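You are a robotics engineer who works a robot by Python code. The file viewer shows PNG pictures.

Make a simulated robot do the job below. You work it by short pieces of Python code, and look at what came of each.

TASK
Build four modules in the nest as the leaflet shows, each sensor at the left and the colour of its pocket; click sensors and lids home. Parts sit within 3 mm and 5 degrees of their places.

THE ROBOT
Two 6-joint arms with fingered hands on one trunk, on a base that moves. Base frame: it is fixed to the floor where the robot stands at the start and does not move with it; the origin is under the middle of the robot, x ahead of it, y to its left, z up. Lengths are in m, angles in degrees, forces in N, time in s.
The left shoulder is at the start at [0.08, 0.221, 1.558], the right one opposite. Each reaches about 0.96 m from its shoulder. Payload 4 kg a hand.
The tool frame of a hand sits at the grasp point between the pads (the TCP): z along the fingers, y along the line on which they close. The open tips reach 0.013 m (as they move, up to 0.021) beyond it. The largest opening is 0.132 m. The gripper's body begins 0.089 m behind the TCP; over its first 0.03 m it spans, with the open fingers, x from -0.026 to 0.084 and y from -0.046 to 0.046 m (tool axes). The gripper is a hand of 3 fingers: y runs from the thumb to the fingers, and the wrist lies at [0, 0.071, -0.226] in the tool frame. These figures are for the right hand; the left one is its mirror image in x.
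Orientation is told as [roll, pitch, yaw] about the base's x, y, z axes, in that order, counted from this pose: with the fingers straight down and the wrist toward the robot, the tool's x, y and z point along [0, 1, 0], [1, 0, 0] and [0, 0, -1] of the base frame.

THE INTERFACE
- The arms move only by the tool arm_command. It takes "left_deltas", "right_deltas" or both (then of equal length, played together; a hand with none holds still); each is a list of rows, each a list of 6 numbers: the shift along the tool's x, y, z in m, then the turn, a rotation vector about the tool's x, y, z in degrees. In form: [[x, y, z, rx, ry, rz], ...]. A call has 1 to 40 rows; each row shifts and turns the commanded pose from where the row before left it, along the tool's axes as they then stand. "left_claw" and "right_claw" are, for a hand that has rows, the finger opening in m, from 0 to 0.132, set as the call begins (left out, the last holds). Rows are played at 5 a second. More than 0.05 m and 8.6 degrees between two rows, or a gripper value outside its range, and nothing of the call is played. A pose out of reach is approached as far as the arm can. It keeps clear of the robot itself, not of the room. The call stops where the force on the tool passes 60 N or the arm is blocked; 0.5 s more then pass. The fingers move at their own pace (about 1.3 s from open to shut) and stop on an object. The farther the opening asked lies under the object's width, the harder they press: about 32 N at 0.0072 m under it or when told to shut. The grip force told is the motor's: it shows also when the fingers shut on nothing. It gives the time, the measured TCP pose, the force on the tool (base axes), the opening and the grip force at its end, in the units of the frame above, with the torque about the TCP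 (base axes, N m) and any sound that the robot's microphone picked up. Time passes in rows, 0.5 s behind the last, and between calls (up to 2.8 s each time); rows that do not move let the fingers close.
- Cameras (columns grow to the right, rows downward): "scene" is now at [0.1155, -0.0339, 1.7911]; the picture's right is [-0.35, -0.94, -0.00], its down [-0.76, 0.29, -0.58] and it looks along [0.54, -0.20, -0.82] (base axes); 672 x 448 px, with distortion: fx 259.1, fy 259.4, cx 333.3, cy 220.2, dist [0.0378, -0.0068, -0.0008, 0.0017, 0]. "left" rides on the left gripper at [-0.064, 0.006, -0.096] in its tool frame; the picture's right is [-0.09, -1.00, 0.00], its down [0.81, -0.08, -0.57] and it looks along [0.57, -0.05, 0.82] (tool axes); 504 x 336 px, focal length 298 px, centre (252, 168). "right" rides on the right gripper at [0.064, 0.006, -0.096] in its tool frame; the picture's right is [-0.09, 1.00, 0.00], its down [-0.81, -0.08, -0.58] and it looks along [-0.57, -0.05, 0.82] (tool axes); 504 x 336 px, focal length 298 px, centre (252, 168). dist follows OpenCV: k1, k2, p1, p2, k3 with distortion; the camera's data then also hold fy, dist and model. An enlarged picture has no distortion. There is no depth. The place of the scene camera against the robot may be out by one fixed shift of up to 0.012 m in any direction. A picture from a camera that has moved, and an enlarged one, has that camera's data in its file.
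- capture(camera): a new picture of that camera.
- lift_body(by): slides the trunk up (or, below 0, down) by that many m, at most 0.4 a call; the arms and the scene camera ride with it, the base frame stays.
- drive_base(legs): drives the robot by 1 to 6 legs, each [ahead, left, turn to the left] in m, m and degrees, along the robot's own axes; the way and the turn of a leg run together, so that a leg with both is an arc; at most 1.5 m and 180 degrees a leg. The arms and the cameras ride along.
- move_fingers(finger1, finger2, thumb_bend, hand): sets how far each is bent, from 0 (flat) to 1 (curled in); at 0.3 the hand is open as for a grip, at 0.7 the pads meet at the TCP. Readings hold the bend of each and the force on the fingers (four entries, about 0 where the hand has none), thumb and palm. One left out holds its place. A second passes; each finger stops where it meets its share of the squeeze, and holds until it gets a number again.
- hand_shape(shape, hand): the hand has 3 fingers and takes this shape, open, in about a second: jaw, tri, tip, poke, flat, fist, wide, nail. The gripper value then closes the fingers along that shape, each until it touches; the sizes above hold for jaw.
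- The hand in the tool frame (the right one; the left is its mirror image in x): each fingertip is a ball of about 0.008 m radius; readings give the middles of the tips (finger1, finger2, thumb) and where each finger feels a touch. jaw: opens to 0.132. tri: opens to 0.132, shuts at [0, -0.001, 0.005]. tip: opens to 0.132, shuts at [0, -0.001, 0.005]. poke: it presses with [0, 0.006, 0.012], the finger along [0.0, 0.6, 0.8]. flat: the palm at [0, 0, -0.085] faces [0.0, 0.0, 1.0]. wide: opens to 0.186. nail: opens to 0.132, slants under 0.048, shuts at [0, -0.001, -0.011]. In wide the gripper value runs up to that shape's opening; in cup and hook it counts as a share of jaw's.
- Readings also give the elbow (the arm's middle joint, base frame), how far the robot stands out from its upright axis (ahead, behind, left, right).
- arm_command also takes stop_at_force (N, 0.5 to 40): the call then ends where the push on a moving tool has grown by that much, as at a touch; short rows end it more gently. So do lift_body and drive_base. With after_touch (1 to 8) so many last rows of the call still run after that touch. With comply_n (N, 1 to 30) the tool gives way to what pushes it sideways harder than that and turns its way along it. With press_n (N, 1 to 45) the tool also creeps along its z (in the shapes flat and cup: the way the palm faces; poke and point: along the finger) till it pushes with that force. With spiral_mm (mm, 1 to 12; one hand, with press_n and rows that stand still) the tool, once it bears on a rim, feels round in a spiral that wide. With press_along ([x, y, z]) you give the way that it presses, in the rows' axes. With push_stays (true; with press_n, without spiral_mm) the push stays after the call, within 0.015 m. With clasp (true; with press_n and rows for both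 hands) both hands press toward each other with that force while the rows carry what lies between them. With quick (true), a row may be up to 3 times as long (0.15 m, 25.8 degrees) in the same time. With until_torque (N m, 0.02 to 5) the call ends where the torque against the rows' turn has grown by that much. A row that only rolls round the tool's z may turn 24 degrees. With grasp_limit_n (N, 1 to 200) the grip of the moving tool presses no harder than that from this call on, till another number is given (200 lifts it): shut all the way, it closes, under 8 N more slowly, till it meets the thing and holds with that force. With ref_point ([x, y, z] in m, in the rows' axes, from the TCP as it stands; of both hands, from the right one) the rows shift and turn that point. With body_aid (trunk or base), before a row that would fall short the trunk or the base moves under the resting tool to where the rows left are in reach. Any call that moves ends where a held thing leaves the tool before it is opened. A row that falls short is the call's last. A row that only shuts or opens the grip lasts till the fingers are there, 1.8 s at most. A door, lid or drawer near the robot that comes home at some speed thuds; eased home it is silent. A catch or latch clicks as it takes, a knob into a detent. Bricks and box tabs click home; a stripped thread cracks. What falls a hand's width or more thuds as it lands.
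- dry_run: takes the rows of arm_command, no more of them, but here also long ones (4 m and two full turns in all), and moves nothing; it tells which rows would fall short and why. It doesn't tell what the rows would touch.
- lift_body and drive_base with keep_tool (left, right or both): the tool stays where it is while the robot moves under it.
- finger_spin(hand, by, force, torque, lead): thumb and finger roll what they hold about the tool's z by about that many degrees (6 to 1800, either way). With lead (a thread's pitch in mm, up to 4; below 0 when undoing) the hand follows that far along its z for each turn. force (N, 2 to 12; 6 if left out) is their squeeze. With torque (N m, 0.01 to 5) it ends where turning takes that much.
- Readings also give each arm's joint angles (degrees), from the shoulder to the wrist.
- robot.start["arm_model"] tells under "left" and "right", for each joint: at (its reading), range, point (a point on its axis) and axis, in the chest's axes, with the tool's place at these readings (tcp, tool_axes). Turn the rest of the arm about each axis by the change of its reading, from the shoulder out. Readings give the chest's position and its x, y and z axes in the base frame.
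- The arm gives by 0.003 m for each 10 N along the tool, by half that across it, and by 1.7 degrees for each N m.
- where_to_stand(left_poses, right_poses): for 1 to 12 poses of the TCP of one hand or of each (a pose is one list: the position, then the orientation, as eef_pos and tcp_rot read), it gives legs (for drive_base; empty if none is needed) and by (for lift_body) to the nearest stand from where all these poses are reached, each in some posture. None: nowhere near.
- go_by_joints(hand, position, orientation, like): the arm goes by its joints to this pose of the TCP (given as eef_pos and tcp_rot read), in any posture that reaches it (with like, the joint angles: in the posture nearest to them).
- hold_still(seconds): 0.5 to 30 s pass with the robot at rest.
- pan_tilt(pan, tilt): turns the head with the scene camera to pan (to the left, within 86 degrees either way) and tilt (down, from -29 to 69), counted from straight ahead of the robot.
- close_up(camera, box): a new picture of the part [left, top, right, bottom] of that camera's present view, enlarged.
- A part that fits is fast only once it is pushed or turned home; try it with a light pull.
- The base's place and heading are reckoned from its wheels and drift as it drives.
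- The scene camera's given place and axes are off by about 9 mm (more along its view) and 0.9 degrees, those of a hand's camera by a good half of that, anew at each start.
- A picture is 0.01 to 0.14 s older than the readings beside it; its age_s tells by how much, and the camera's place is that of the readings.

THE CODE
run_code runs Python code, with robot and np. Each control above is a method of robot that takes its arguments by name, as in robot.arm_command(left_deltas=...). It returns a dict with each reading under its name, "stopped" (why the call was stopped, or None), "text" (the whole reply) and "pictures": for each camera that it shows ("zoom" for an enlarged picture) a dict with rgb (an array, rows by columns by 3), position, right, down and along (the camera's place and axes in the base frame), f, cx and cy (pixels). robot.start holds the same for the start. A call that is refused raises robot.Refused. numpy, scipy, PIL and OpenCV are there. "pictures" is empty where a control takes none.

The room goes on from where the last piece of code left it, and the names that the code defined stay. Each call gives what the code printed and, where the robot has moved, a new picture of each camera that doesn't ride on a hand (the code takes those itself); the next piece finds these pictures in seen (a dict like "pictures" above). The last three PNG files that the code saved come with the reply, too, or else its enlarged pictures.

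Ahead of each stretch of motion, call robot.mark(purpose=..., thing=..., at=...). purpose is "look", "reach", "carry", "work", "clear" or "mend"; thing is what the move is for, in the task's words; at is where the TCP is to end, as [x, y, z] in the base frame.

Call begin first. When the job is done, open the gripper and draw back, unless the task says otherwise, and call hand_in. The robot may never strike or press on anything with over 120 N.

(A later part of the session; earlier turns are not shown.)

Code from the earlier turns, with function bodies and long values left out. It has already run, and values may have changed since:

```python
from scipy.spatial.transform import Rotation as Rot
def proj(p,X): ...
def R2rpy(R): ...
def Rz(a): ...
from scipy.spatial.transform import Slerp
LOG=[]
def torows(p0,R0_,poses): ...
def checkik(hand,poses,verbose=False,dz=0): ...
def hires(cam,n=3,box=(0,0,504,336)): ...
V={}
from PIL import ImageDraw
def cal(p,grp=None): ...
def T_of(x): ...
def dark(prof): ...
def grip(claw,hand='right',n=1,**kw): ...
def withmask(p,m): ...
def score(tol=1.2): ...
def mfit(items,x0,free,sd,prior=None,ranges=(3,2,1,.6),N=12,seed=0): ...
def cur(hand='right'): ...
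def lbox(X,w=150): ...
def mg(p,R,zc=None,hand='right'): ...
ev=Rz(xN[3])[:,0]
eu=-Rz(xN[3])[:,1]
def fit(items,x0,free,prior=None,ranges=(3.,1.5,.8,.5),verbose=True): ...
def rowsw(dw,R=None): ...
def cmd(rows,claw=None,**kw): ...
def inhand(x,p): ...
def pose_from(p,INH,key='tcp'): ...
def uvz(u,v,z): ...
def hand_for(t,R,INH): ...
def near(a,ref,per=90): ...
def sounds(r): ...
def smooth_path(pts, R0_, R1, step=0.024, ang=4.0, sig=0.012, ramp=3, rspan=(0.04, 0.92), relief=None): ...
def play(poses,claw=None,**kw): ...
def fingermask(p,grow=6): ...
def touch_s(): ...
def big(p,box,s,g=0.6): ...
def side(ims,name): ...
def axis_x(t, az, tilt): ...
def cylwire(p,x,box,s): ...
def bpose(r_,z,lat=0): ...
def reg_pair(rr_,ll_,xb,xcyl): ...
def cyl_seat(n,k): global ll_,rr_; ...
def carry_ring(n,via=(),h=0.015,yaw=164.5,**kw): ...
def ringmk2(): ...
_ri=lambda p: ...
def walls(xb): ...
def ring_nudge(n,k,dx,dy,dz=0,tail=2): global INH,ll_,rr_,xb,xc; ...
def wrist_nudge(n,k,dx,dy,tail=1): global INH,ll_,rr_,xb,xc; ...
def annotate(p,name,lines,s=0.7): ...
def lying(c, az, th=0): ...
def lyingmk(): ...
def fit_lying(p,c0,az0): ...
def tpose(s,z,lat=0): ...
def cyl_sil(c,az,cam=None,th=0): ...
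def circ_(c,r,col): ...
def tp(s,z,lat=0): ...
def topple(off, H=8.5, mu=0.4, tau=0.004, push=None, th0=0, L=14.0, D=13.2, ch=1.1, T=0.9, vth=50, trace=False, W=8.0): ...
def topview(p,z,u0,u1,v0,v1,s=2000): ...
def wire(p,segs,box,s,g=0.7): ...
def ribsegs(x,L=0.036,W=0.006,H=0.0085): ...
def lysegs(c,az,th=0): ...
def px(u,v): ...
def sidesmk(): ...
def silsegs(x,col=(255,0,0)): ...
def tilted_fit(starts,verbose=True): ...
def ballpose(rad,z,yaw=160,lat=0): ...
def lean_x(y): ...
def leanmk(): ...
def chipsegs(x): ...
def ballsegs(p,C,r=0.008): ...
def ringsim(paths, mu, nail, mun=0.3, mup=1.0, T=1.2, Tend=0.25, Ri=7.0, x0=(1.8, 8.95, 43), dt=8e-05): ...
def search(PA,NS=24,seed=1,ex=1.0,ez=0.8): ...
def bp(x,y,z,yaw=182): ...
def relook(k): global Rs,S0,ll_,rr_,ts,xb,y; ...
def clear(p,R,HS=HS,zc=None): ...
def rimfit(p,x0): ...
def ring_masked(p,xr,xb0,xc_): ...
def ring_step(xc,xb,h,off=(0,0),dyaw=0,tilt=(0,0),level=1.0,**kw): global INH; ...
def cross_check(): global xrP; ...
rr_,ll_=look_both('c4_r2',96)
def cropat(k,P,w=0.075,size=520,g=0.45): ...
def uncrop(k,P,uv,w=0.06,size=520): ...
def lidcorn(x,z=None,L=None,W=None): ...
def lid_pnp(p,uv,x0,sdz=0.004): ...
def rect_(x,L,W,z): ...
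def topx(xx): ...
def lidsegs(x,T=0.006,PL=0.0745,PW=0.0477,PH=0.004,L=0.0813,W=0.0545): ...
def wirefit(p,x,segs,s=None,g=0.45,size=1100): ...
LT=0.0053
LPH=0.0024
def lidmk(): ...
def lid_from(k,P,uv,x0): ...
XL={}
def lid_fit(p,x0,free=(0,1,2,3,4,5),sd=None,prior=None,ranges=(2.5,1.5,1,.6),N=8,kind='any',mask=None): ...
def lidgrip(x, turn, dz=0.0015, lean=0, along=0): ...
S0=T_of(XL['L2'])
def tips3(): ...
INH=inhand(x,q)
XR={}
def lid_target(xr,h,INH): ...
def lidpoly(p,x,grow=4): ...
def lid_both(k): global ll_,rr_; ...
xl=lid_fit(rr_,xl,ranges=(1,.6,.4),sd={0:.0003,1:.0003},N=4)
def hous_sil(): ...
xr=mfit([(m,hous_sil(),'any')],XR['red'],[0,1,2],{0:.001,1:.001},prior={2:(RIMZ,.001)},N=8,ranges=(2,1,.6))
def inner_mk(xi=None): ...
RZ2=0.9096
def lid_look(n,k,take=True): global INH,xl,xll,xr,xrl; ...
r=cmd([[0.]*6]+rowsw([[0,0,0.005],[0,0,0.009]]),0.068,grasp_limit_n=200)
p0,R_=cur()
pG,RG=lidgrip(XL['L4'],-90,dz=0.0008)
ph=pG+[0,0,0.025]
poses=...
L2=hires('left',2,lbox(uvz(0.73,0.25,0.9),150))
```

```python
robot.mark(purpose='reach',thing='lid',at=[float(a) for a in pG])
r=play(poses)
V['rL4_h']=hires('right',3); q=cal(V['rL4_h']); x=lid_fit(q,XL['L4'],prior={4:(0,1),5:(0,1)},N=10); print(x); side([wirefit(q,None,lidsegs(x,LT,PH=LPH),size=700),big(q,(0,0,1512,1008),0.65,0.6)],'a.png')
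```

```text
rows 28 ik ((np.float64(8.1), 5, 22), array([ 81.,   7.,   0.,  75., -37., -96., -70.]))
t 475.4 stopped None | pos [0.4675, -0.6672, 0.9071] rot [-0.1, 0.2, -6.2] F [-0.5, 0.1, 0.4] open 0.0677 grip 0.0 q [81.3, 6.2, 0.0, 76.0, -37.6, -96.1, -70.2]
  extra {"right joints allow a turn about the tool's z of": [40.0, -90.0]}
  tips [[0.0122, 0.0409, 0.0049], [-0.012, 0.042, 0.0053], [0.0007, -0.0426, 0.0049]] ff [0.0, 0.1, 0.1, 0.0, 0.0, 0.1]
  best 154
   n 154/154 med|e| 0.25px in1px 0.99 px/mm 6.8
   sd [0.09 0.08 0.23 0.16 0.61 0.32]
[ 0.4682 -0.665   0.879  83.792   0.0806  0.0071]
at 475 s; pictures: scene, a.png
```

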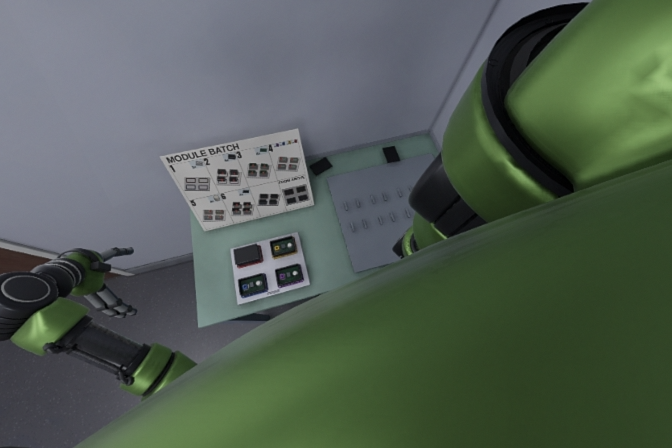

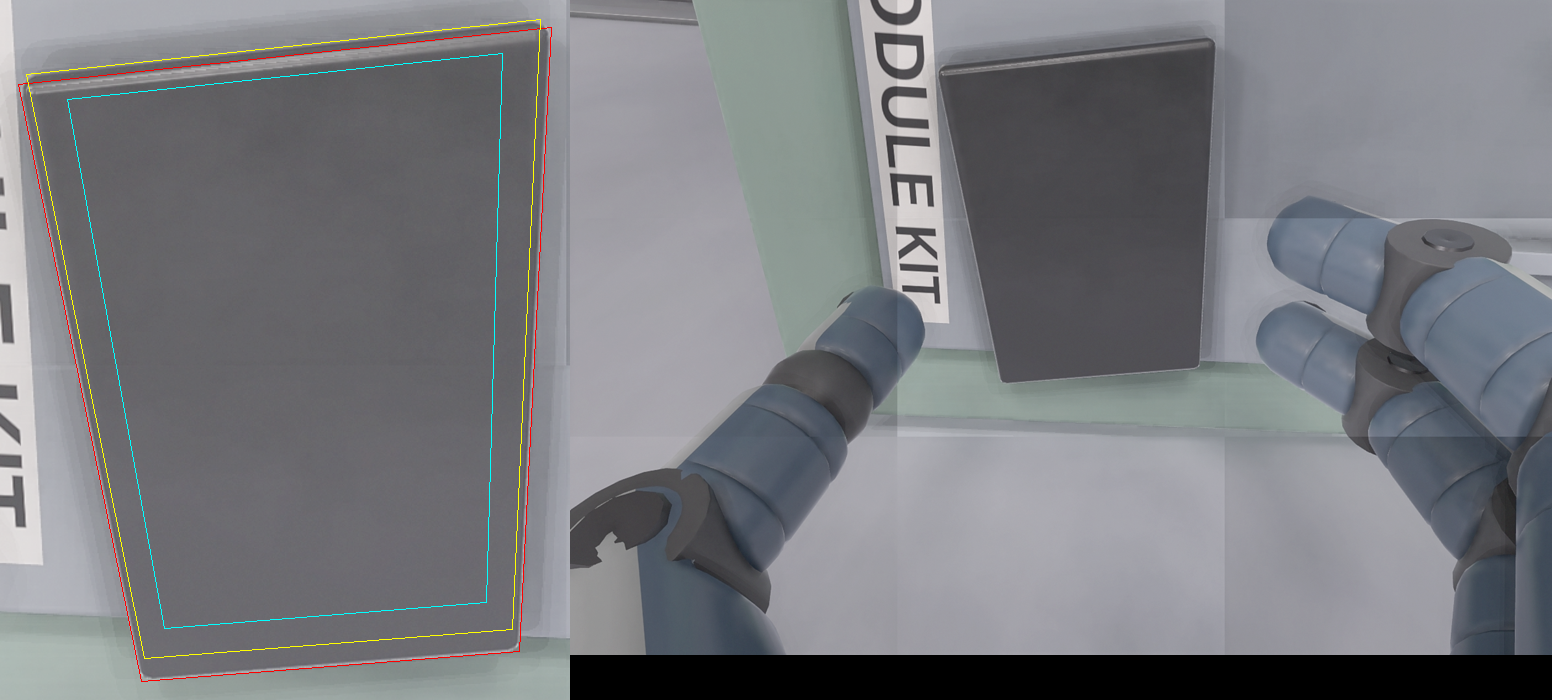

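```python
def lid_pick(n,turn,x,dz,along=0,lean=0,limit=12):
    global S0,q,INH,xl
    pG,RG=lidgrip(x,turn,dz=dz,along=along,lean=lean); p0,R_=cur(); S0=T_of(x)
    up=(p0-pG)[2]; r=play([(np.r_[(pG+(p0-pG)*a)[:2],pG[2]+h],RG) for a,h in ((0.4,up*0.68),(0.05,up*0.35),(0,0.004))])
    p0,R_=cur(); r=cmd(torows(p0,R_,[(pG+[0,0,0.002],RG),(pG,RG)]),stop_at_force=3); print(tips3(),touch_s())
    V['r'+n+'_d']=hires('right',3); q=cal(V['r'+n+'_d']); xl=lid_fit(q,x,prior={4:(x[4],1),5:(x[5],1)},ranges=(1.5,1,.6),N=4); S0=T_of(xl); print(xl,tips3())
def lid_close(n,limit=12):
    global S0,q,INH,xl
    r=grip(0.040,grasp_limit_n=limit)
    V['r'+n+'_g']=hires('right',3); q=cal(V['r'+n+'_g']); xl=lid_fit(q,xl,prior={4:(xl[4],2),5:(xl[5],2)},ranges=(2,1,.6),N=6); S0=T_of(xl); INH=inhand(xl,q); print(xl,tips3(),touch_s(),INH[0]*1000)
    side([wirefit(q,None,lidsegs(xl,LT,PH=LPH),size=700),big(q,(0,0,1512,1008),0.65,0.6)],'a.png')
XL['L4']=np.r_[x[:4],0,0]; lid_pick('L4',-90,XL['L4'],-0.001)
```

```text
rows 3 ik ((np.float64(19.8), 5, 0), array([ 81.,   7.,   0.,  71., -37., -93., -67.]))
t 477.2 stopped None | pos [0.4689, -0.6652, 0.8843] rot [-0.1, 0.2, -6.2] F [-0.9, -0.3, -0.5] open 0.0677 grip 0.1 q [81.0, 6.8, 0.0, 71.4, -37.4, -93.0, -67.5]
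  extra {"right joints allow a turn about the tool's z of": [250.0, -90.0]}
  tips [[0.0122, 0.0409, 0.0049], [-0.012, 0.042, 0.0053], [0.0007, -0.0426, 0.0049]] ff [0.1, 0.0, 0.1, 0.0, 0.1, 0.0]
t 478.0 stopped None | pos [0.4686, -0.6642, 0.8825] rot [-0.1, 0.2, -6.2] F [-0.2, 1.4, 1.3] open 0.0676 grip 0.1 q [81.2, 6.9, 0.0, 70.9, -37.4, -92.6, -67.4]
  extra {'right_touch': [None, [-0.0106, 0.0433, 0.014], None], "right joints allow a turn about the tool's z of": [250.0, -90.0]}
  tips [[0.0122, 0.0409, 0.0049], [-0.012, 0.042, 0.0053], [0.0007, -0.0426, 0.0049]] ff [0.1, 1.2, 0.0, 0.1, 0.1, 0.0]
[[13.2, -40.1, -1.5], [-11.0, -41.3, -1.9], [1.6, 43.4, -1.5]] [None, array([ -9.6, -42.6, -10.6]), None]
  best 123
   n 140/154 med|e| 0.39px in1px 0.86 px/mm 7.9
   sd [0.1  0.11 0.21 0.18 0.56 0.26]
[ 0.4684 -0.6655  0.8763 83.9354  0.1133 -0.8427] [[13.6, -39.9, 1.0], [-10.6, -41.0, 1.0], [2.2, 43.6, 1.0]]
at 478 s; pictures: scene, 3273_zoom.png, 3274_zoom.png, 3275_zoom.png
```

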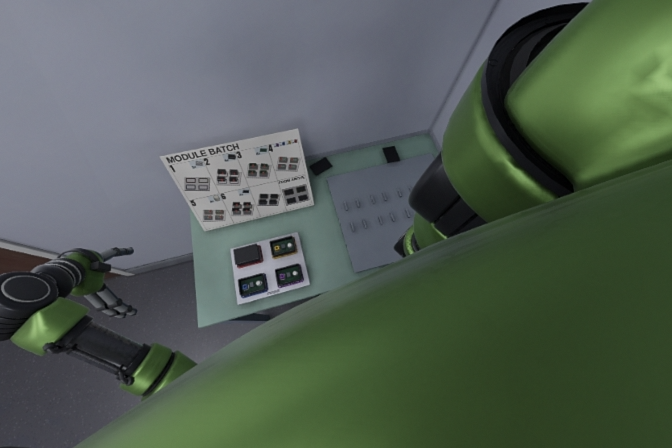

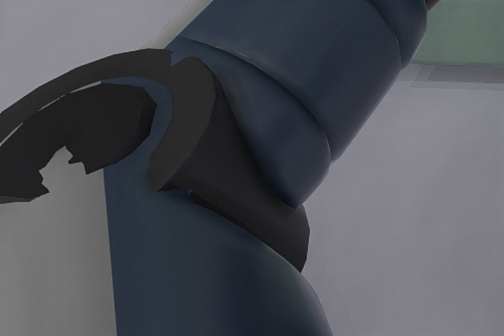

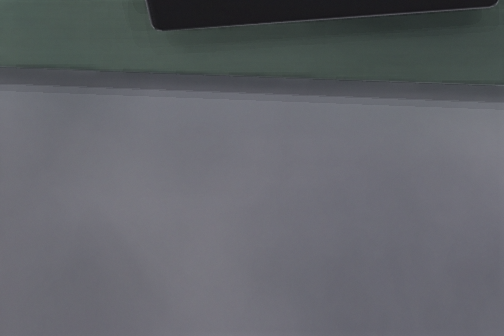

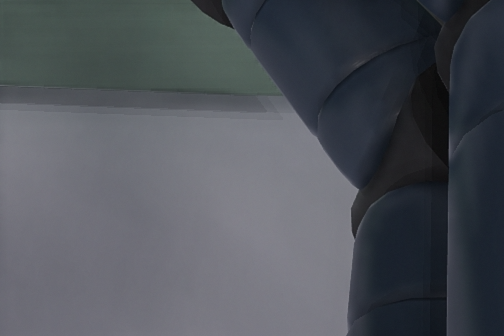

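```python
lid_close('L4')
```

```text
t 479.2 stopped None | pos [0.4688, -0.6641, 0.8825] rot [-0.1, 0.2, -6.2] F [-0.2, 0.0, 1.1] open 0.0508 grip 12.4 q [81.1, 6.9, 0.0, 70.9, -37.5, -92.6, -67.4]
  extra {'left_mean force': [-0.24, 0.04, -0.07], 'right_mean force': [0.43, 0.09, 1.2], 'right_touch': [[0.0107, 0.0279, 0.0055], [-0.0122, 0.0286, 0.0058], [0.0003, -0.0273, 0.0058]], "right joints allow a turn about the tool's z of": [250.0, -90.0]}
  tips [[0.0124, 0.0326, 0.0047], [-0.0119, 0.034, 0.0048], [-0.0004, -0.0336, 0.0024]] ff [5.7, 5.1, 0.0, 0.0, 10.1, 0.1]
  best 98
   n 114/154 med|e| 0.41px in1px 0.82 px/mm 7.9
   sd [0.12 0.12 0.25 0.19 0.65 0.29]
[ 0.4677 -0.6655  0.8763 84.5188  0.233  -0.8937] [[13.6, -32.7, 1.3], [-10.7, -33.8, 1.6], [1.6, 33.7, 3.6]] [array([ 12. , -28. ,   0.5]), array([-10.9, -28.4,   0.6]), array([ 2.2, 27.4,  0.2])] [-1.5661  0.0718  6.1132]
at 479 s; pictures: scene, a.png
```

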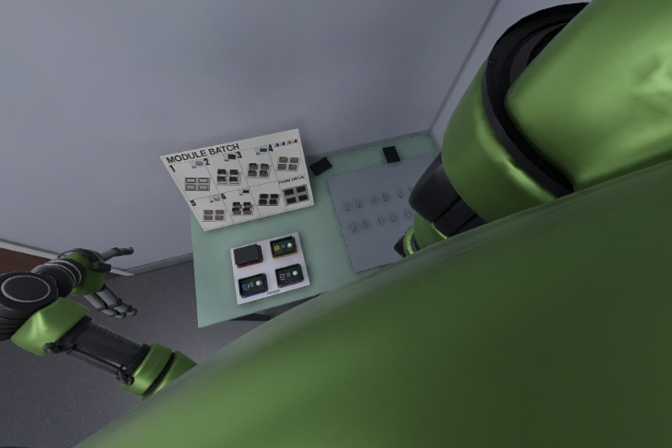

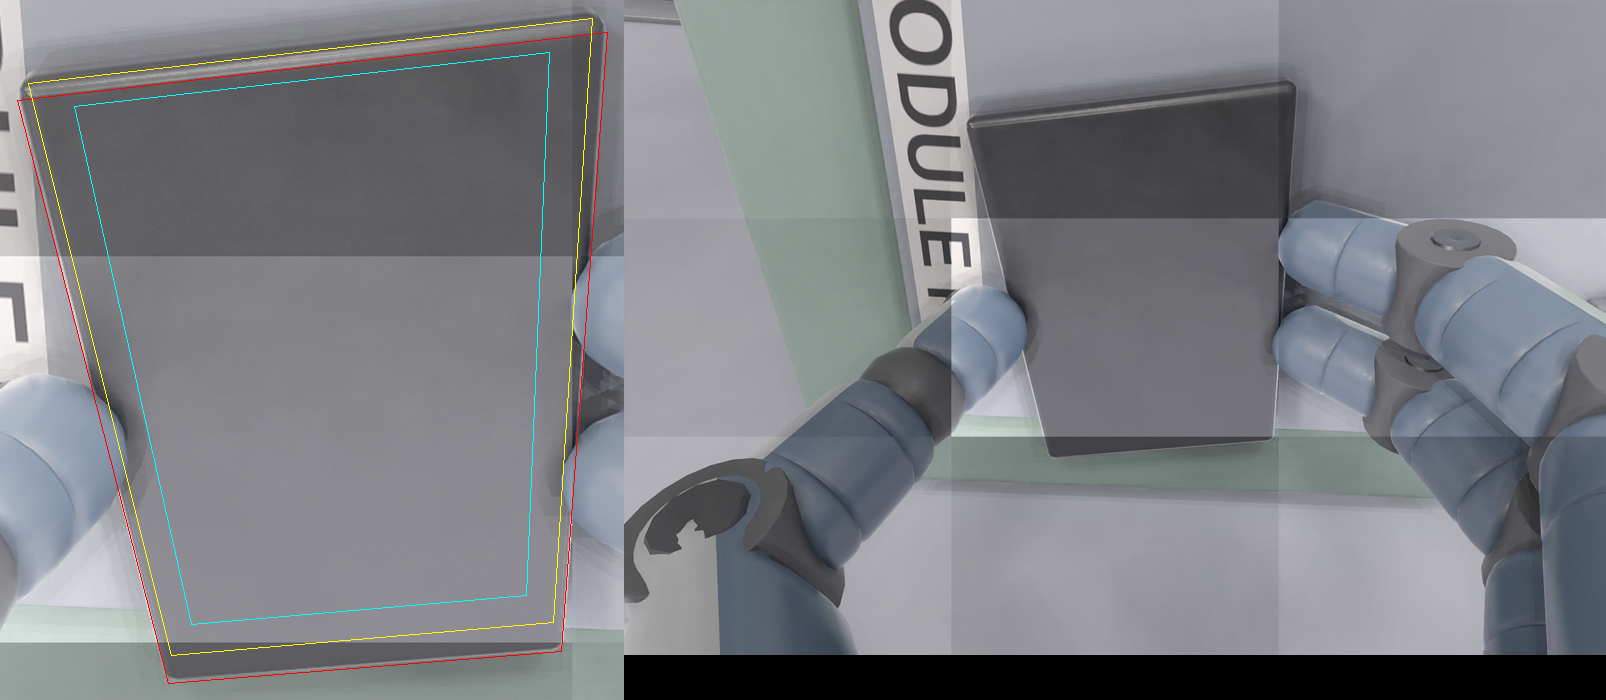

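```python
def lid_goal(n,h=0.0065):
    best=None
    for a in (0,180):
        pt,Rt=hand_for(np.r_[XR[n][:2],RZ2+LT+LPH+h],Rz(XR[n][3]+a),INH)
        if abs(near(R2rpy(Rt)[2],164.6,360)-164.6)<45: best=(pt,Rt)
    return best
pt,Rt=lid_goal('blue'); print(pt,R2rpy(Rt),mg(pt,Rt)); p0,R_=cur()
for via in ([(0.72,-0.40),(0.785,-0.2),(0.745,0.0)],[(0.73,-0.40),(0.80,-0.2),(0.76,0.0)]):
    pts=[p0,p0+[0,0,0.026]]+[uvz(*v,z) for v,z in zip(via,(0.915,0.925,0.945))]+[np.r_[pt[:2],0.949],pt]
    poses=smooth_path(pts,R_,Rt,step=0.04,ang=7,sig=0.010,ramp=3,rspan=(0.06,0.9)); t=robot.dry_run(right_deltas=torows(p0,R_,poses)[:40])['text']; print(len(poses),checkik('right',poses),t[:170])
    if 'fall short' not in t: break
for p,R in poses[::4]+[poses[-1]]: print(np.round([p@eu,p@ev,p[2]],3),R2rpy(R).round(0),clear(p,R))
if 'fall short' not in t and len(poses)<=40:
    robot.mark(purpose='carry',thing='lid',at=[float(a) for a in pt-[0,0,0.0089]])
    r=play(poses); print(r['stopped'],LOG[-1].get('right_touch'))
    lid_look('blue','L4_i1')
```

```text
[0.6687 0.0744 0.9299] [ -0.9657  -0.1713 164.1514] 33(j5,el84)
32 ((np.float64(14.6), 5, 4), array([-62.,   3.,   0.,  84., -40., -82., -93.])) every row is in reach
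right fingertips at the last pose, as now bent (base frame): [[0.638, 0.069, 0.925], [0.644, 0.092, 0.926], [0.705, 0.062, 0.928]]
[ 0.628 -0.516  0.888] [-0.  0. -6.] right wall 44(7) back wall 340(7) 22(j5,el72)
[ 0.699 -0.426  0.914] [-0. -0.  7.] right wall 148(2) back wall 274(7) 15(j5,el85)
[ 0.747 -0.316  0.919] [-0. -0. 34.] right wall 239(11) back wall 246(7) 17(j5,el95)
[ 0.778 -0.22   0.924] [-0. -0. 62.] right wall 325(11) back wall 245(7) 21(j5,el98)
[ 0.77  -0.126  0.932] [-0. -0. 89.] right wall 372(15) back wall 287(7) 25(j5,el104)
[ 0.751 -0.03   0.942] [ -1.  -0. 116.] right wall 346(15) back wall 300(11) 29(j5,el106)
[0.709 0.074 0.946] [ -1.  -0. 143.] right wall 343(15) back wall 328(11) 32(j5,el104)
[0.645 0.208 0.948] [ -1.  -0. 164.] right wall 411(15) back wall 389(11) 33(j5,el94)
[0.625 0.25  0.93 ] [ -1.  -0. 164.] right wall 450(15) back wall 409(11) 33(j5,el84)
rows 32 ik ((np.float64(14.6), 5, 4), array([-62.,   3.,   0.,  84., -40., -82., -93.]))
t 486.8 stopped None | pos [0.6741, 0.0718, 0.9304] rot [-1.0, -0.1, 163.9] F [0.3, 0.5, 0.6] open 0.0423 grip 11.3 q [-61.8, 2.4, 0.0, 84.5, -39.8, -81.8, -93.4]
  extra {'right_touch': [[0.0118, 0.0234, 0.0058], [-0.0106, 0.0227, 0.0072], [0.0025, -0.0309, 0.0142]], "right joints allow a turn about the tool's z of": [60.0, -60.0]}
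  tips [[0.0124, 0.0285, 0.0051], [-0.0119, 0.0285, 0.0051], [-0.0002, -0.0291, 0.0045]] ff [4.9, 4.2, 0.0, 0.1, 9.4, 0.1]
None [[0.0118, 0.0234, 0.0058], [-0.0106, 0.0227, 0.0072], [0.0025, -0.0309, 0.0142]]
  best 37
   n 50/154 med|e| 0.83px in1px 0.60 px/mm 8.0
   sd [0.23 0.12 0.49 0.23 1.6  0.52]
  best 34
   n 48/136 med|e| 1.21px in1px 0.40 px/mm 7.0
   n 15/24 med|e| 0.58px in1px 0.60 px/mm 8.3
   sd [0.08 0.08]
RIGHT: lid against the rim [ 0.13 -4.96] plate bottom above the rim 12.22 yaw -1.01 tilt [-0.06  8.78]
  best 35
   n 51/154 med|e| 0.71px in1px 0.63 px/mm 4.8
   sd [0.14 0.23 0.22]
  best 48
   n 30/96 med|e| 1.15px in1px 0.43 px/mm 4.5
   n 24/24 med|e| 0.20px in1px 1.00 px/mm 4.9
   sd [0.15 0.14]
LEFT: lid against the rim [-0.32 -7.78] yaw -0.11 rim moved [-0.3  -0.86]
at 487 s; pictures: scene, a.png
```

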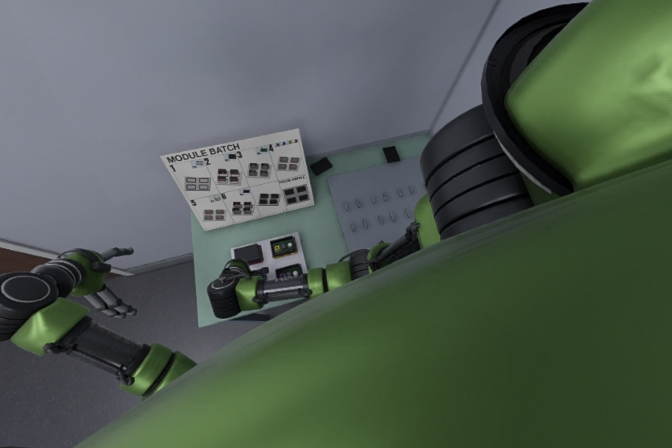

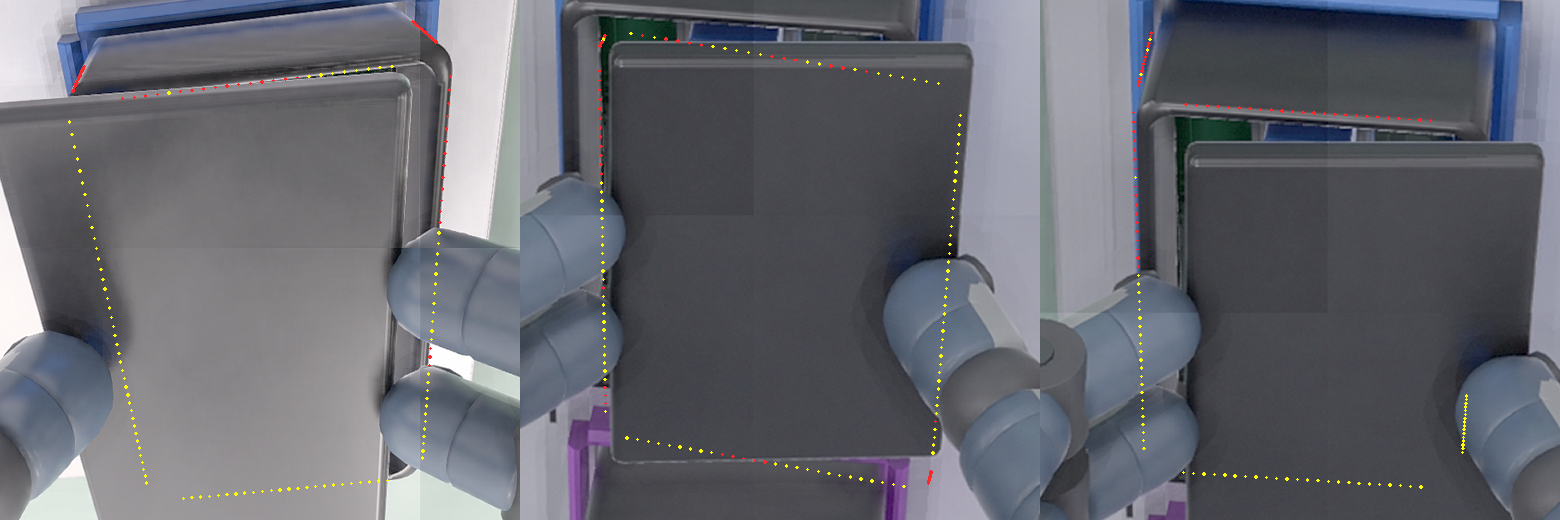

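```python
p_,R_=rr_['tcp']; best=None
for zc_,tl in ((0.009,7),(0.009,10),(0.0085,5),(0.0095,8.5)):
    Rl=R_@Rot.from_euler('x',-tl,degrees=True).as_matrix()@np.array([[-1,0,0],[0,1,0],[0,0,-1.]]); t_=p_+R_@np.array([-0.0016,-0.0038,zc_])
    yaw=np.degrees(np.arctan2(Rl[1,0],Rl[0,0])); e=Rot.from_matrix(Rz(yaw).T@Rl).as_euler('xyz',degrees=True); x0=np.r_[t_,yaw,e[0],e[1]]
    x_=lid_fit(rr_,x0,ranges=(2,1.5,1,.6),sd={0:.0007,1:.0007,2:.0007},N=5); s=score()
    if best is None or s>best[0]: best=(s,x_)
xl=best[1]; INH=inhand(xl,rr_); print(xl,INH[0]*1000); S0=T_of(xl); print(tips3(),touch_s())
lid_look('blue','L4_i1',take=False)
Rs=Rz(74.58); print('plug corners against the rim',((rect_(xl,0.0745,0.0477,-LT-LPH)[:4]-xr[:3])@Rs*1000).round(1).tolist())
big(ll_,(200,50,850,600),1.6,0.55).save('b.png')
```

```text
best 104
   n 123/154 med|e| 0.38px in1px 0.80 px/mm 7.8
   sd [0.1  0.12 0.25 0.18 0.65 0.3 ]
  best 104
   n 123/154 med|e| 0.38px in1px 0.80 px/mm 7.8
   sd [0.1  0.12 0.25 0.18 0.65 0.3 ]
  best 103
   n 123/154 med|e| 0.38px in1px 0.80 px/mm 7.8
   sd [0.1  0.12 0.25 0.18 0.65 0.3 ]
  best 104
   n 123/154 med|e| 0.37px in1px 0.80 px/mm 7.8
   sd [0.1  0.12 0.25 0.18 0.65 0.3 ]
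[ 0.6785  0.0711  0.9215 74.5437  6.5041  2.3089] [-0.3161 -4.3452  9.1647]
[[-12.6, 33.1, -0.4], [11.7, 33.0, 1.1], [-0.7, -24.1, 7.4]] [array([-12. ,  28. ,  -0.5]), array([10.4, 27. , -0.4]), array([ -2.8, -26.9,  -2.2])]
  best 109
   n 120/154 med|e| 0.26px in1px 0.88 px/mm 7.8
   sd [0.07 0.09 0.17 0.12 0.42 0.19]
  best 28
   n 39/136 med|e| 0.35px in1px 0.67 px/mm 7.0
   sd [0.08 0.1 ]
RIGHT: lid against the rim [-0.05 -9.55] plate bottom above the rim 6.71 yaw -0.27 tilt [ 2.37 -6.76]
  best 61
   n 71/154 med|e| 0.33px in1px 0.87 px/mm 4.8
   sd [0.13 0.14 0.2 ]
  best 48
   n 30/96 med|e| 1.15px in1px 0.43 px/mm 4.5
   n 24/24 med|e| 0.20px in1px 1.00 px/mm 4.9
   sd [0.15 0.14]
LEFT: lid against the rim [-2.91 -9.67] yaw 0.02 rim moved [-0.3  -0.86]
plug corners against the rim [[37.0, 15.0, 5.6], [36.7, -32.4, -0.0], [-37.7, -32.3, 3.1], [-37.4, 15.1, 8.8]]
at 487 s; pictures: a.png, b.png
```

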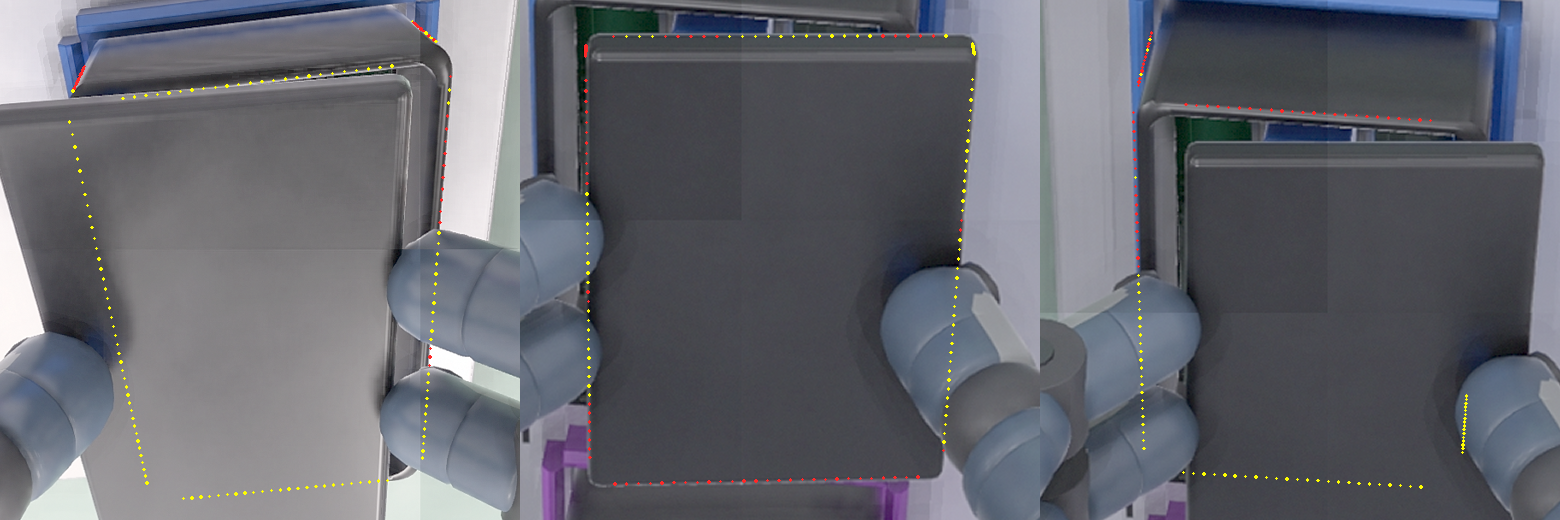

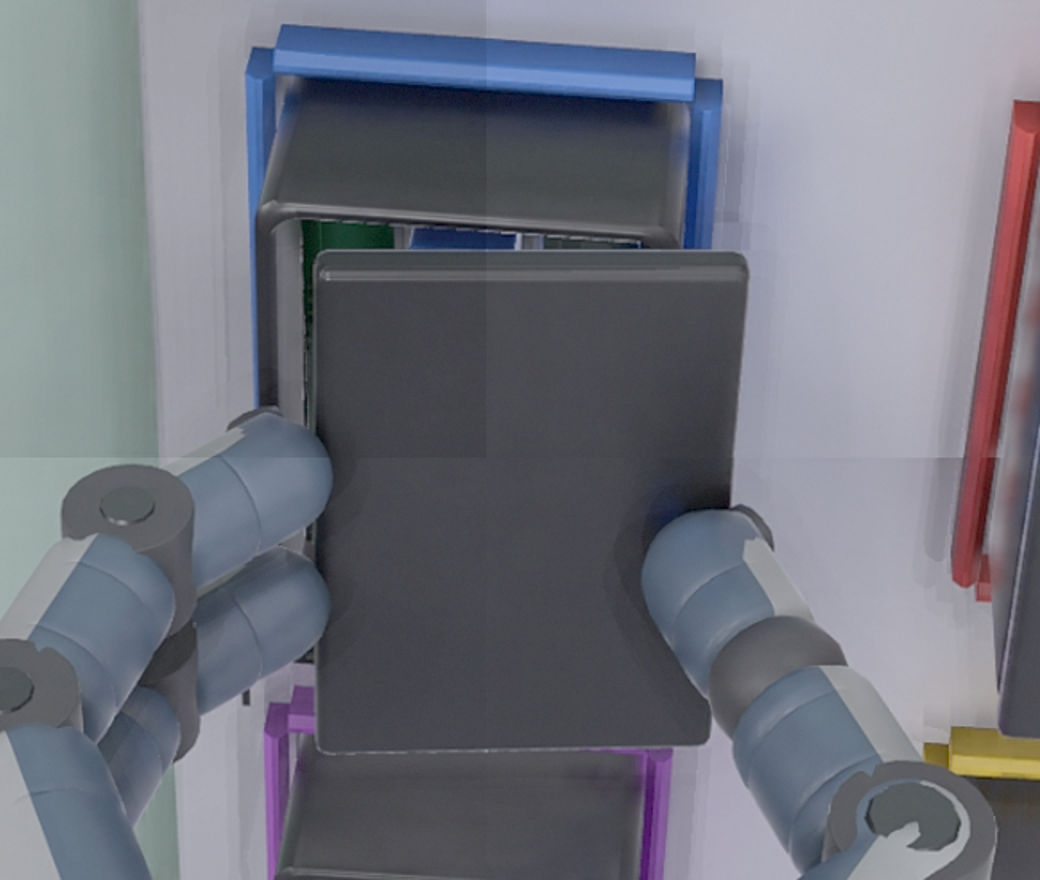

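```python
def lid_step(h,off=(0,0),path=((0.5,0.4,0.3),(0.9,0.8,0.7),(1,1,1)),**kw):
    # h: plate bottom above the rim; path rows: (turn, sideways, height) shares
    t1=np.r_[xr[:2],RZ2+LT+h]+Rz(xr[3])@np.r_[off,0]; t0,R0l=T_of(xl); R1=Rz(near(xr[3],xl[3],180)); Rm=Slerp([0,1],Rot.from_matrix([R0l,R1])); p0,R_=cur(); pq,Rq=rr_['tcp']
    P=[hand_for(np.r_[(t0+(t1-t0)*b)[:2],t0[2]+(t1[2]-t0[2])*c],Rm(a).as_matrix(),INH) for a,b,c in path]
    print('move',((t1-t0)@Rz(xr[3])*1000).round(2),mg(*P[-1])); return cmd(torows(pq,Rq,P)+[[0.]*6],**kw)
r=lid_step(0.0085,off=(0.0007,0),path=((0.5,0.05,0.7),(0.9,0.4,1),(1,0.8,1),(1,1,1))); print(LOG[-1].get('right_touch'))
lid_look('blue','L4_i2')
```

```text
move [0.75 9.55 1.79] 33(j5,el85)
t 488.0 stopped None | pos [0.6631, 0.0734, 0.9306] rot [-3.2, 6.2, 164.4] F [-1.2, 0.1, 0.1] open 0.0423 grip 11.2 q [-66.9, 0.6, 0.0, 85.1, -46.6, -82.2, -86.9]
  extra {'right_touch': [[0.0122, 0.0224, 0.0056], [-0.0112, 0.0232, 0.0084], [0.0027, -0.0312, 0.0141]], "right joints allow a turn about the tool's z of": [60.0, -70.0]}
  tips [[0.0124, 0.0285, 0.0051], [-0.0119, 0.0285, 0.0051], [-0.0002, -0.0291, 0.0045]] ff [5.1, 3.8, 0.0, 0.1, 9.2, 0.0]
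[[0.0122, 0.0224, 0.0056], [-0.0112, 0.0232, 0.0084], [0.0027, -0.0312, 0.0141]]
  best 108
   n 116/154 med|e| 0.21px in1px 0.89 px/mm 7.8
   sd [0.07 0.09 0.17 0.12 0.41 0.18]
  best 22
   n 27/136 med|e| 0.16px in1px 0.81 px/mm 6.9
   sd [0.08 0.11]
RIGHT: lid against the rim [ 0.18 -0.34] plate bottom above the rim 8.36 yaw 0.04 tilt [ 1.54 -0.46]
  best 102
   n 113/154 med|e| 0.38px in1px 0.88 px/mm 4.8
   sd [0.1  0.12 0.2 ]
  best 34
   n 16/96 med|e| 0.69px in1px 0.62 px/mm 4.5
   n 24/24 med|e| 0.22px in1px 1.00 px/mm 4.9
   sd [0.17 0.14]
LEFT: lid against the rim [-2.04 -0.74] yaw 0.31 rim moved [-0.35 -0.47]
at 488 s; pictures: scene, a.png
```

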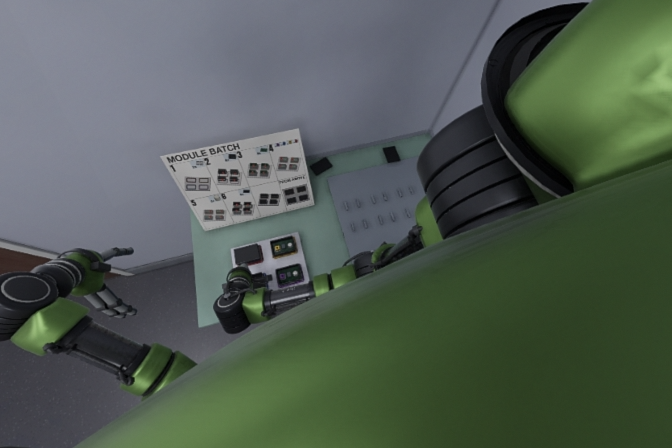

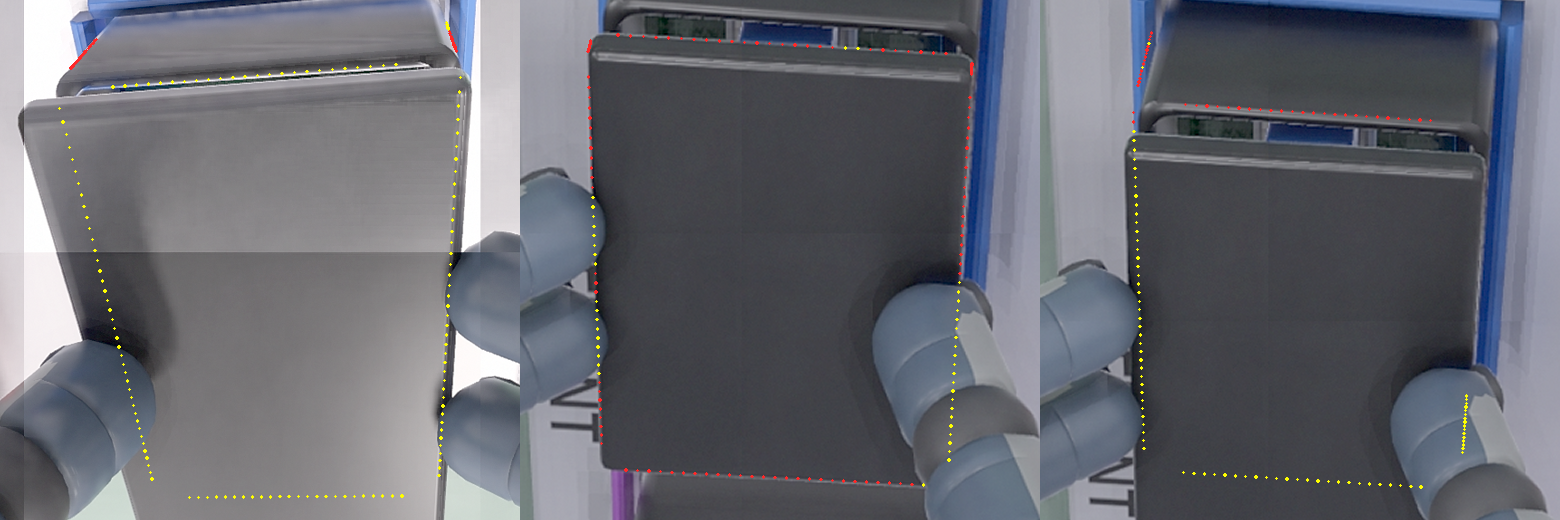

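```python
pl=cal(V['l_before_lids']); XR2={}
for n in ('red','yel','blue','pur'):
    XR2[n]=mfit([(withmask(pl,fingermask(pl,5)),hous_sil(),dark)],np.r_[XR[n][:2]+ev[:2]*0.0008,RZ2,XR[n][3],0,0],[0,1,3],{0:.0005,1:.0005},N=4,ranges=(1,.6,.4)); print(n,XR2[n][:4],((XR2[n][:3]-XR[n][:3])@Rz(74.58)*1000).round(2))
def rimsegs(x,col=(0,255,0)): return [(rect_(x,0.0813,0.0545,0),col),(rect_(x,0.076,0.0495,-0.0003),(255,0,255))]
print('lid (left) against that rim',((xll[:3]-XR2['blue'][:3])@Rz(74.58)*1000).round(2))
side([wire(ll_,rimsegs(XR2['blue']),(300,130,680,330),2.2,0.55),wire(pl,rimsegs(XR2['blue']),(330,20,710,220),2.2,0.55)],'a.png')
wire(rr_,rimsegs(xr),(480,0,1080,200),2.5,0.55).save('b.png')
```

```text
best 87
   n 94/96 med|e| 0.27px in1px 0.88 px/mm 4.8
   sd [0.06 0.13 0.15]
red [ 0.7702  0.0474  0.9096 74.501 ] [0.84 0.3  0.9 ]
  best 92
   n 96/96 med|e| 0.27px in1px 0.94 px/mm 4.1
   sd [0.07 0.17 0.15]
yel [ 0.7362 -0.072   0.9096 74.5548] [1.2  0.29 0.9 ]
  best 74
   n 84/96 med|e| 0.27px in1px 0.88 px/mm 4.8
   sd [0.07 0.13 0.15]
blue [ 0.6695  0.0769  0.9096 74.8128] [ 0.87 -0.15  0.9 ]
  best 84
   n 66/96 med|e| 0.25px in1px 0.92 px/mm 4.1
   sd [0.1  0.24 0.19]
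pur [ 0.6367 -0.045   0.9096 74.9125] [ 1.22 -0.17  0.9 ]
lid (left) against that rim [-3.25 -1.07 13.66]
at 488 s; pictures: a.png, b.png
```

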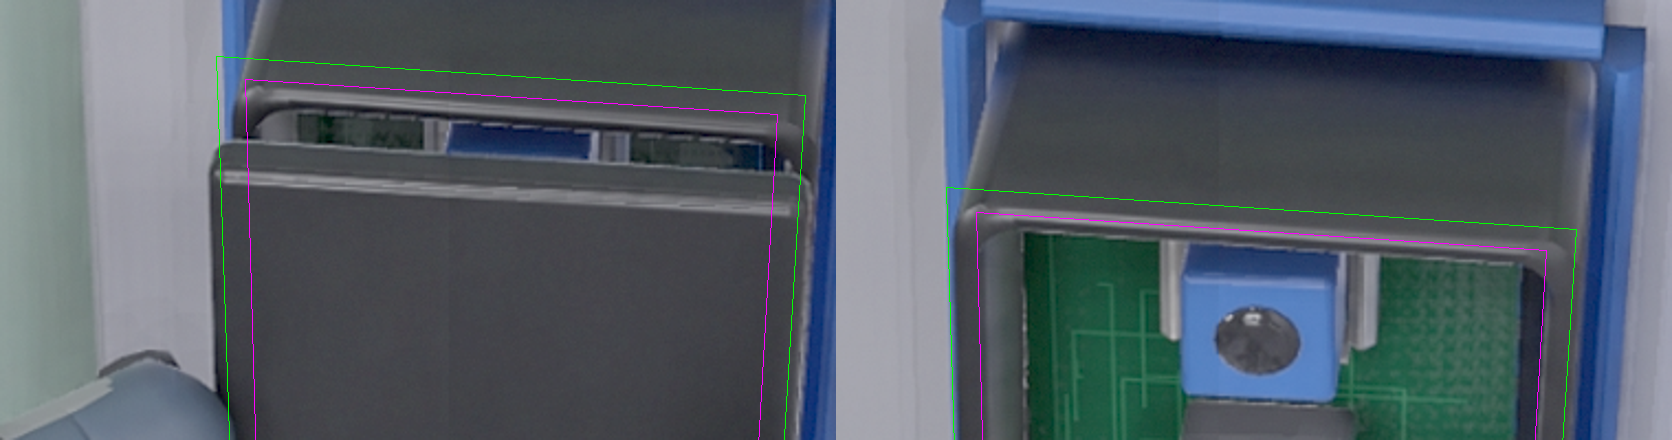

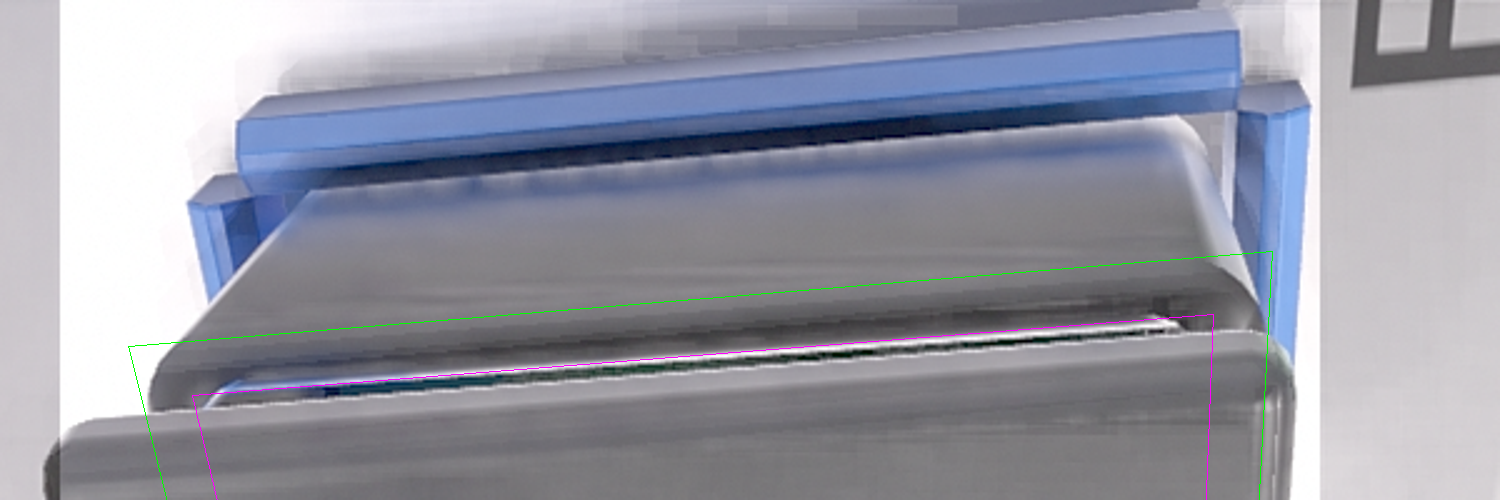

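```python
XR['blue'][:2]=XR2['blue'][:2]-ev[:2]*0.0033-Rz(74.58)[:2,1]*0.0008
r=lid_step(0.0048,off=(0,0)); print(LOG[-1].get('right_touch'))
lid_look('blue','L4_i3')
```

```text
move [-0.18  0.34 -3.56] 34(j5,el85)
t 489.2 stopped None | pos [0.663, 0.0734, 0.9277] rot [-4.9, 7.1, 164.1] F [0.6, -0.1, 0.2] open 0.0422 grip 9.4 q [-67.3, -0.2, 0.0, 85.1, -47.7, -80.9, -84.7]
  extra {'right_touch': [[0.0119, 0.0244, 0.0056], [-0.0112, 0.0241, 0.0075], [0.0037, -0.0301, 0.0134]], "right joints allow a turn about the tool's z of": [70.0, -70.0]}
  tips [[0.0124, 0.0285, 0.0051], [-0.0122, 0.0291, 0.0055], [-0.0002, -0.0291, 0.0045]] ff [4.4, 3.2, 0.1, 0.1, 8.1, 0.0]
[[0.0119, 0.0244, 0.0056], [-0.0112, 0.0241, 0.0075], [0.0037, -0.0301, 0.0134]]
  best 113
   n 121/154 med|e| 0.20px in1px 0.93 px/mm 7.7
   sd [0.07 0.09 0.17 0.13 0.4  0.18]
  best 39
   n 31/136 med|e| 0.50px in1px 0.58 px/mm 7.2
   n 24/24 med|e| 0.32px in1px 1.00 px/mm 8.8
   sd [0.09 0.06]
RIGHT: lid against the rim [ 3.29 -2.  ] plate bottom above the rim 3.92 yaw -0.16 tilt [0.62 1.37]
  best 66
   n 96/154 med|e| 0.65px in1px 0.64 px/mm 4.7
   sd [0.12 0.13 0.23]
  best 73
   n 50/136 med|e| 0.30px in1px 0.98 px/mm 4.6
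   n 23/24 med|e| 0.31px in1px 1.00 px/mm 4.9
   sd [0.09 0.14]
LEFT: lid against the rim [-0.86  2.72] yaw -0.23 rim moved [ 0.79 -2.39]
at 489 s; pictures: scene, a.png
```

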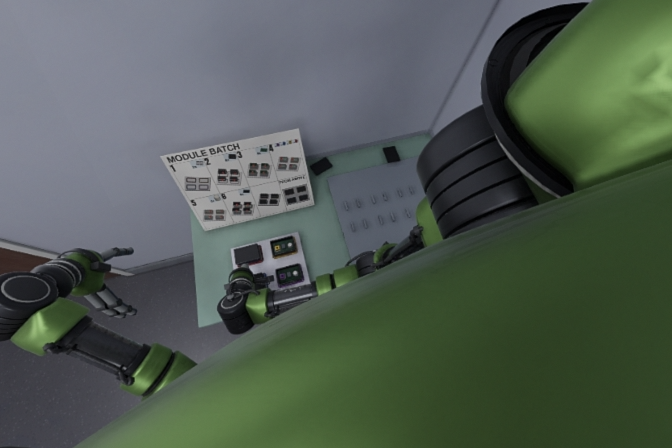

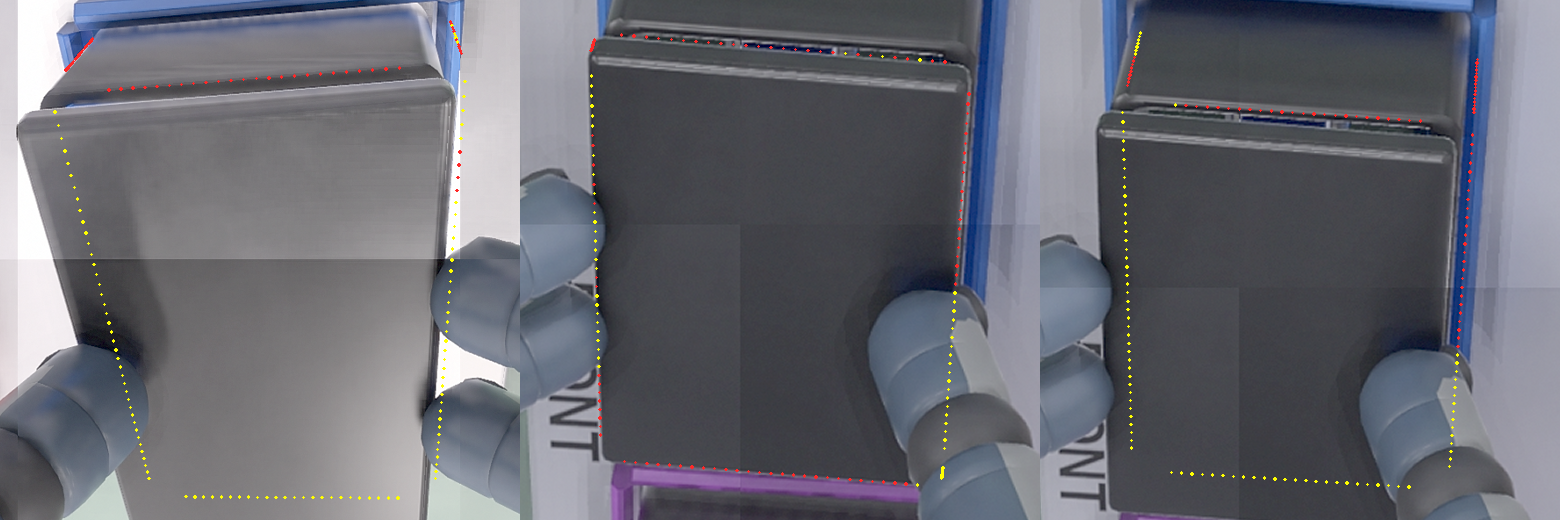

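```python
p2=cal(V['rL4_i2']); x_prev=np.r_[XR2['blue'][:2]-ev[:2]*0.0009,RZ2,74.8,0,0]
def hous_right(p,xl_,x0,inner=True,rg=(1.5,1,.6,.4),sd=.0007):
    m=withmask(p,fingermask(p,5)|lidpoly(p,xl_,5)); its=[(m,hous_sil(),'any'),(m,foot_mk(),'light')]+([(m,inner_mk(0.038),'light')] if inner else [])
    return mfit(its,x0,[0,1],{0:sd,1:sd},N=12,ranges=rg)
def foot_mk(H=0.0334,r=0.003):
    def mk(x,cam):
        def fn(x):
            t,R=T_of(x); cl=R.T@(cam-t); sg=np.sign(cl[0]); c=np.array([sg*(0.04065-r),0,-H+r]); d=(c-cl)*[1,0,1]; d/=np.linalg.norm(d); n=np.array([d[2],0,-d[0]]); n*=np.sign(sg*n[0])
            P=c+r*n+np.linspace(-0.02,0.02,24)[:,None]*[0,1,0]; return P@R.T+t,np.tile(R[:,1],(24,1)),np.tile(R@n,(24,1))
        return fn
    return mk
for k,x0 in (('rL2_i1',np.r_[XR['red'][:2],RZ2,74.52,0,0]),('rL4_i2',x_prev)):
    p=cal(V[k]); xl_=lid_fit(p,pose_from(p,INH) if k!='rL2_i1' else np.r_[0.7683,0.0489,0.9231,74.81,0,-0.35],ranges=(1.5,1,.6,.4),sd={0:.0003,1:.0003},N=3); x_=hous_right(p,xl_,x0,rg=(2,1,.6,.4),sd=.001); print(k,((xl_[:3]-x_[:3])@Rz(74.58)*1000).round(2))
xr=hous_right(rr_,xl,x_,inner=False); print('now',((xl[:3]-xr[:3])@Rz(74.58)*1000).round(2),((xr[:3]-x_[:3])@Rz(74.58)*1000).round(2))
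L1=fit.last; im=wire(rr_,rimsegs(xr),(480,0,1080,200),2.5,0.55); d=ImageDraw.Draw(im)
for p,Pw,m,ok in L1:
    for a,o in zip((proj(p,Pw)-[480,0])*2.5,ok):
        if o: d.ellipse([a[0]-2,a[1]-2,a[0]+2,a[1]+2],fill=(255,0,0))
im.save('b.png'); big(ll_,(300,130,680,330),3.5,0.55).save('a.png')
```

```text
best 110
   n 129/154 med|e| 0.30px in1px 0.85 px/mm 8.2
   sd [0.08 0.07 0.15 0.12 0.47 0.2 ]
  best 51
   n 31/136 med|e| 0.35px in1px 0.97 px/mm 7.4
   n 24/24 med|e| 1.88px in1px 0.00 px/mm 7.2
   sd [0.09 0.07]
rL2_i1 [ 1.35  2.03 13.52]
  best 112
   n 120/154 med|e| 0.30px in1px 0.93 px/mm 7.7
   sd [0.07 0.09 0.18 0.13 0.4  0.18]
  best 33
   n 18/136 med|e| 0.43px in1px 0.89 px/mm 6.8
   n 18/24 med|e| 0.70px in1px 0.83 px/mm 6.8
   sd [0.15 0.07]
rL4_i2 [-1.03  2.42 13.52]
  best 46
   n 28/136 med|e| 1.12px in1px 0.39 px/mm 7.1
   n 24/24 med|e| 0.43px in1px 0.92 px/mm 7.1
   sd [0.11 0.07]
now [0.92 0.51 9.22] [-0.74  1.83  0.  ]
at 489 s; pictures: b.png, a.png
```

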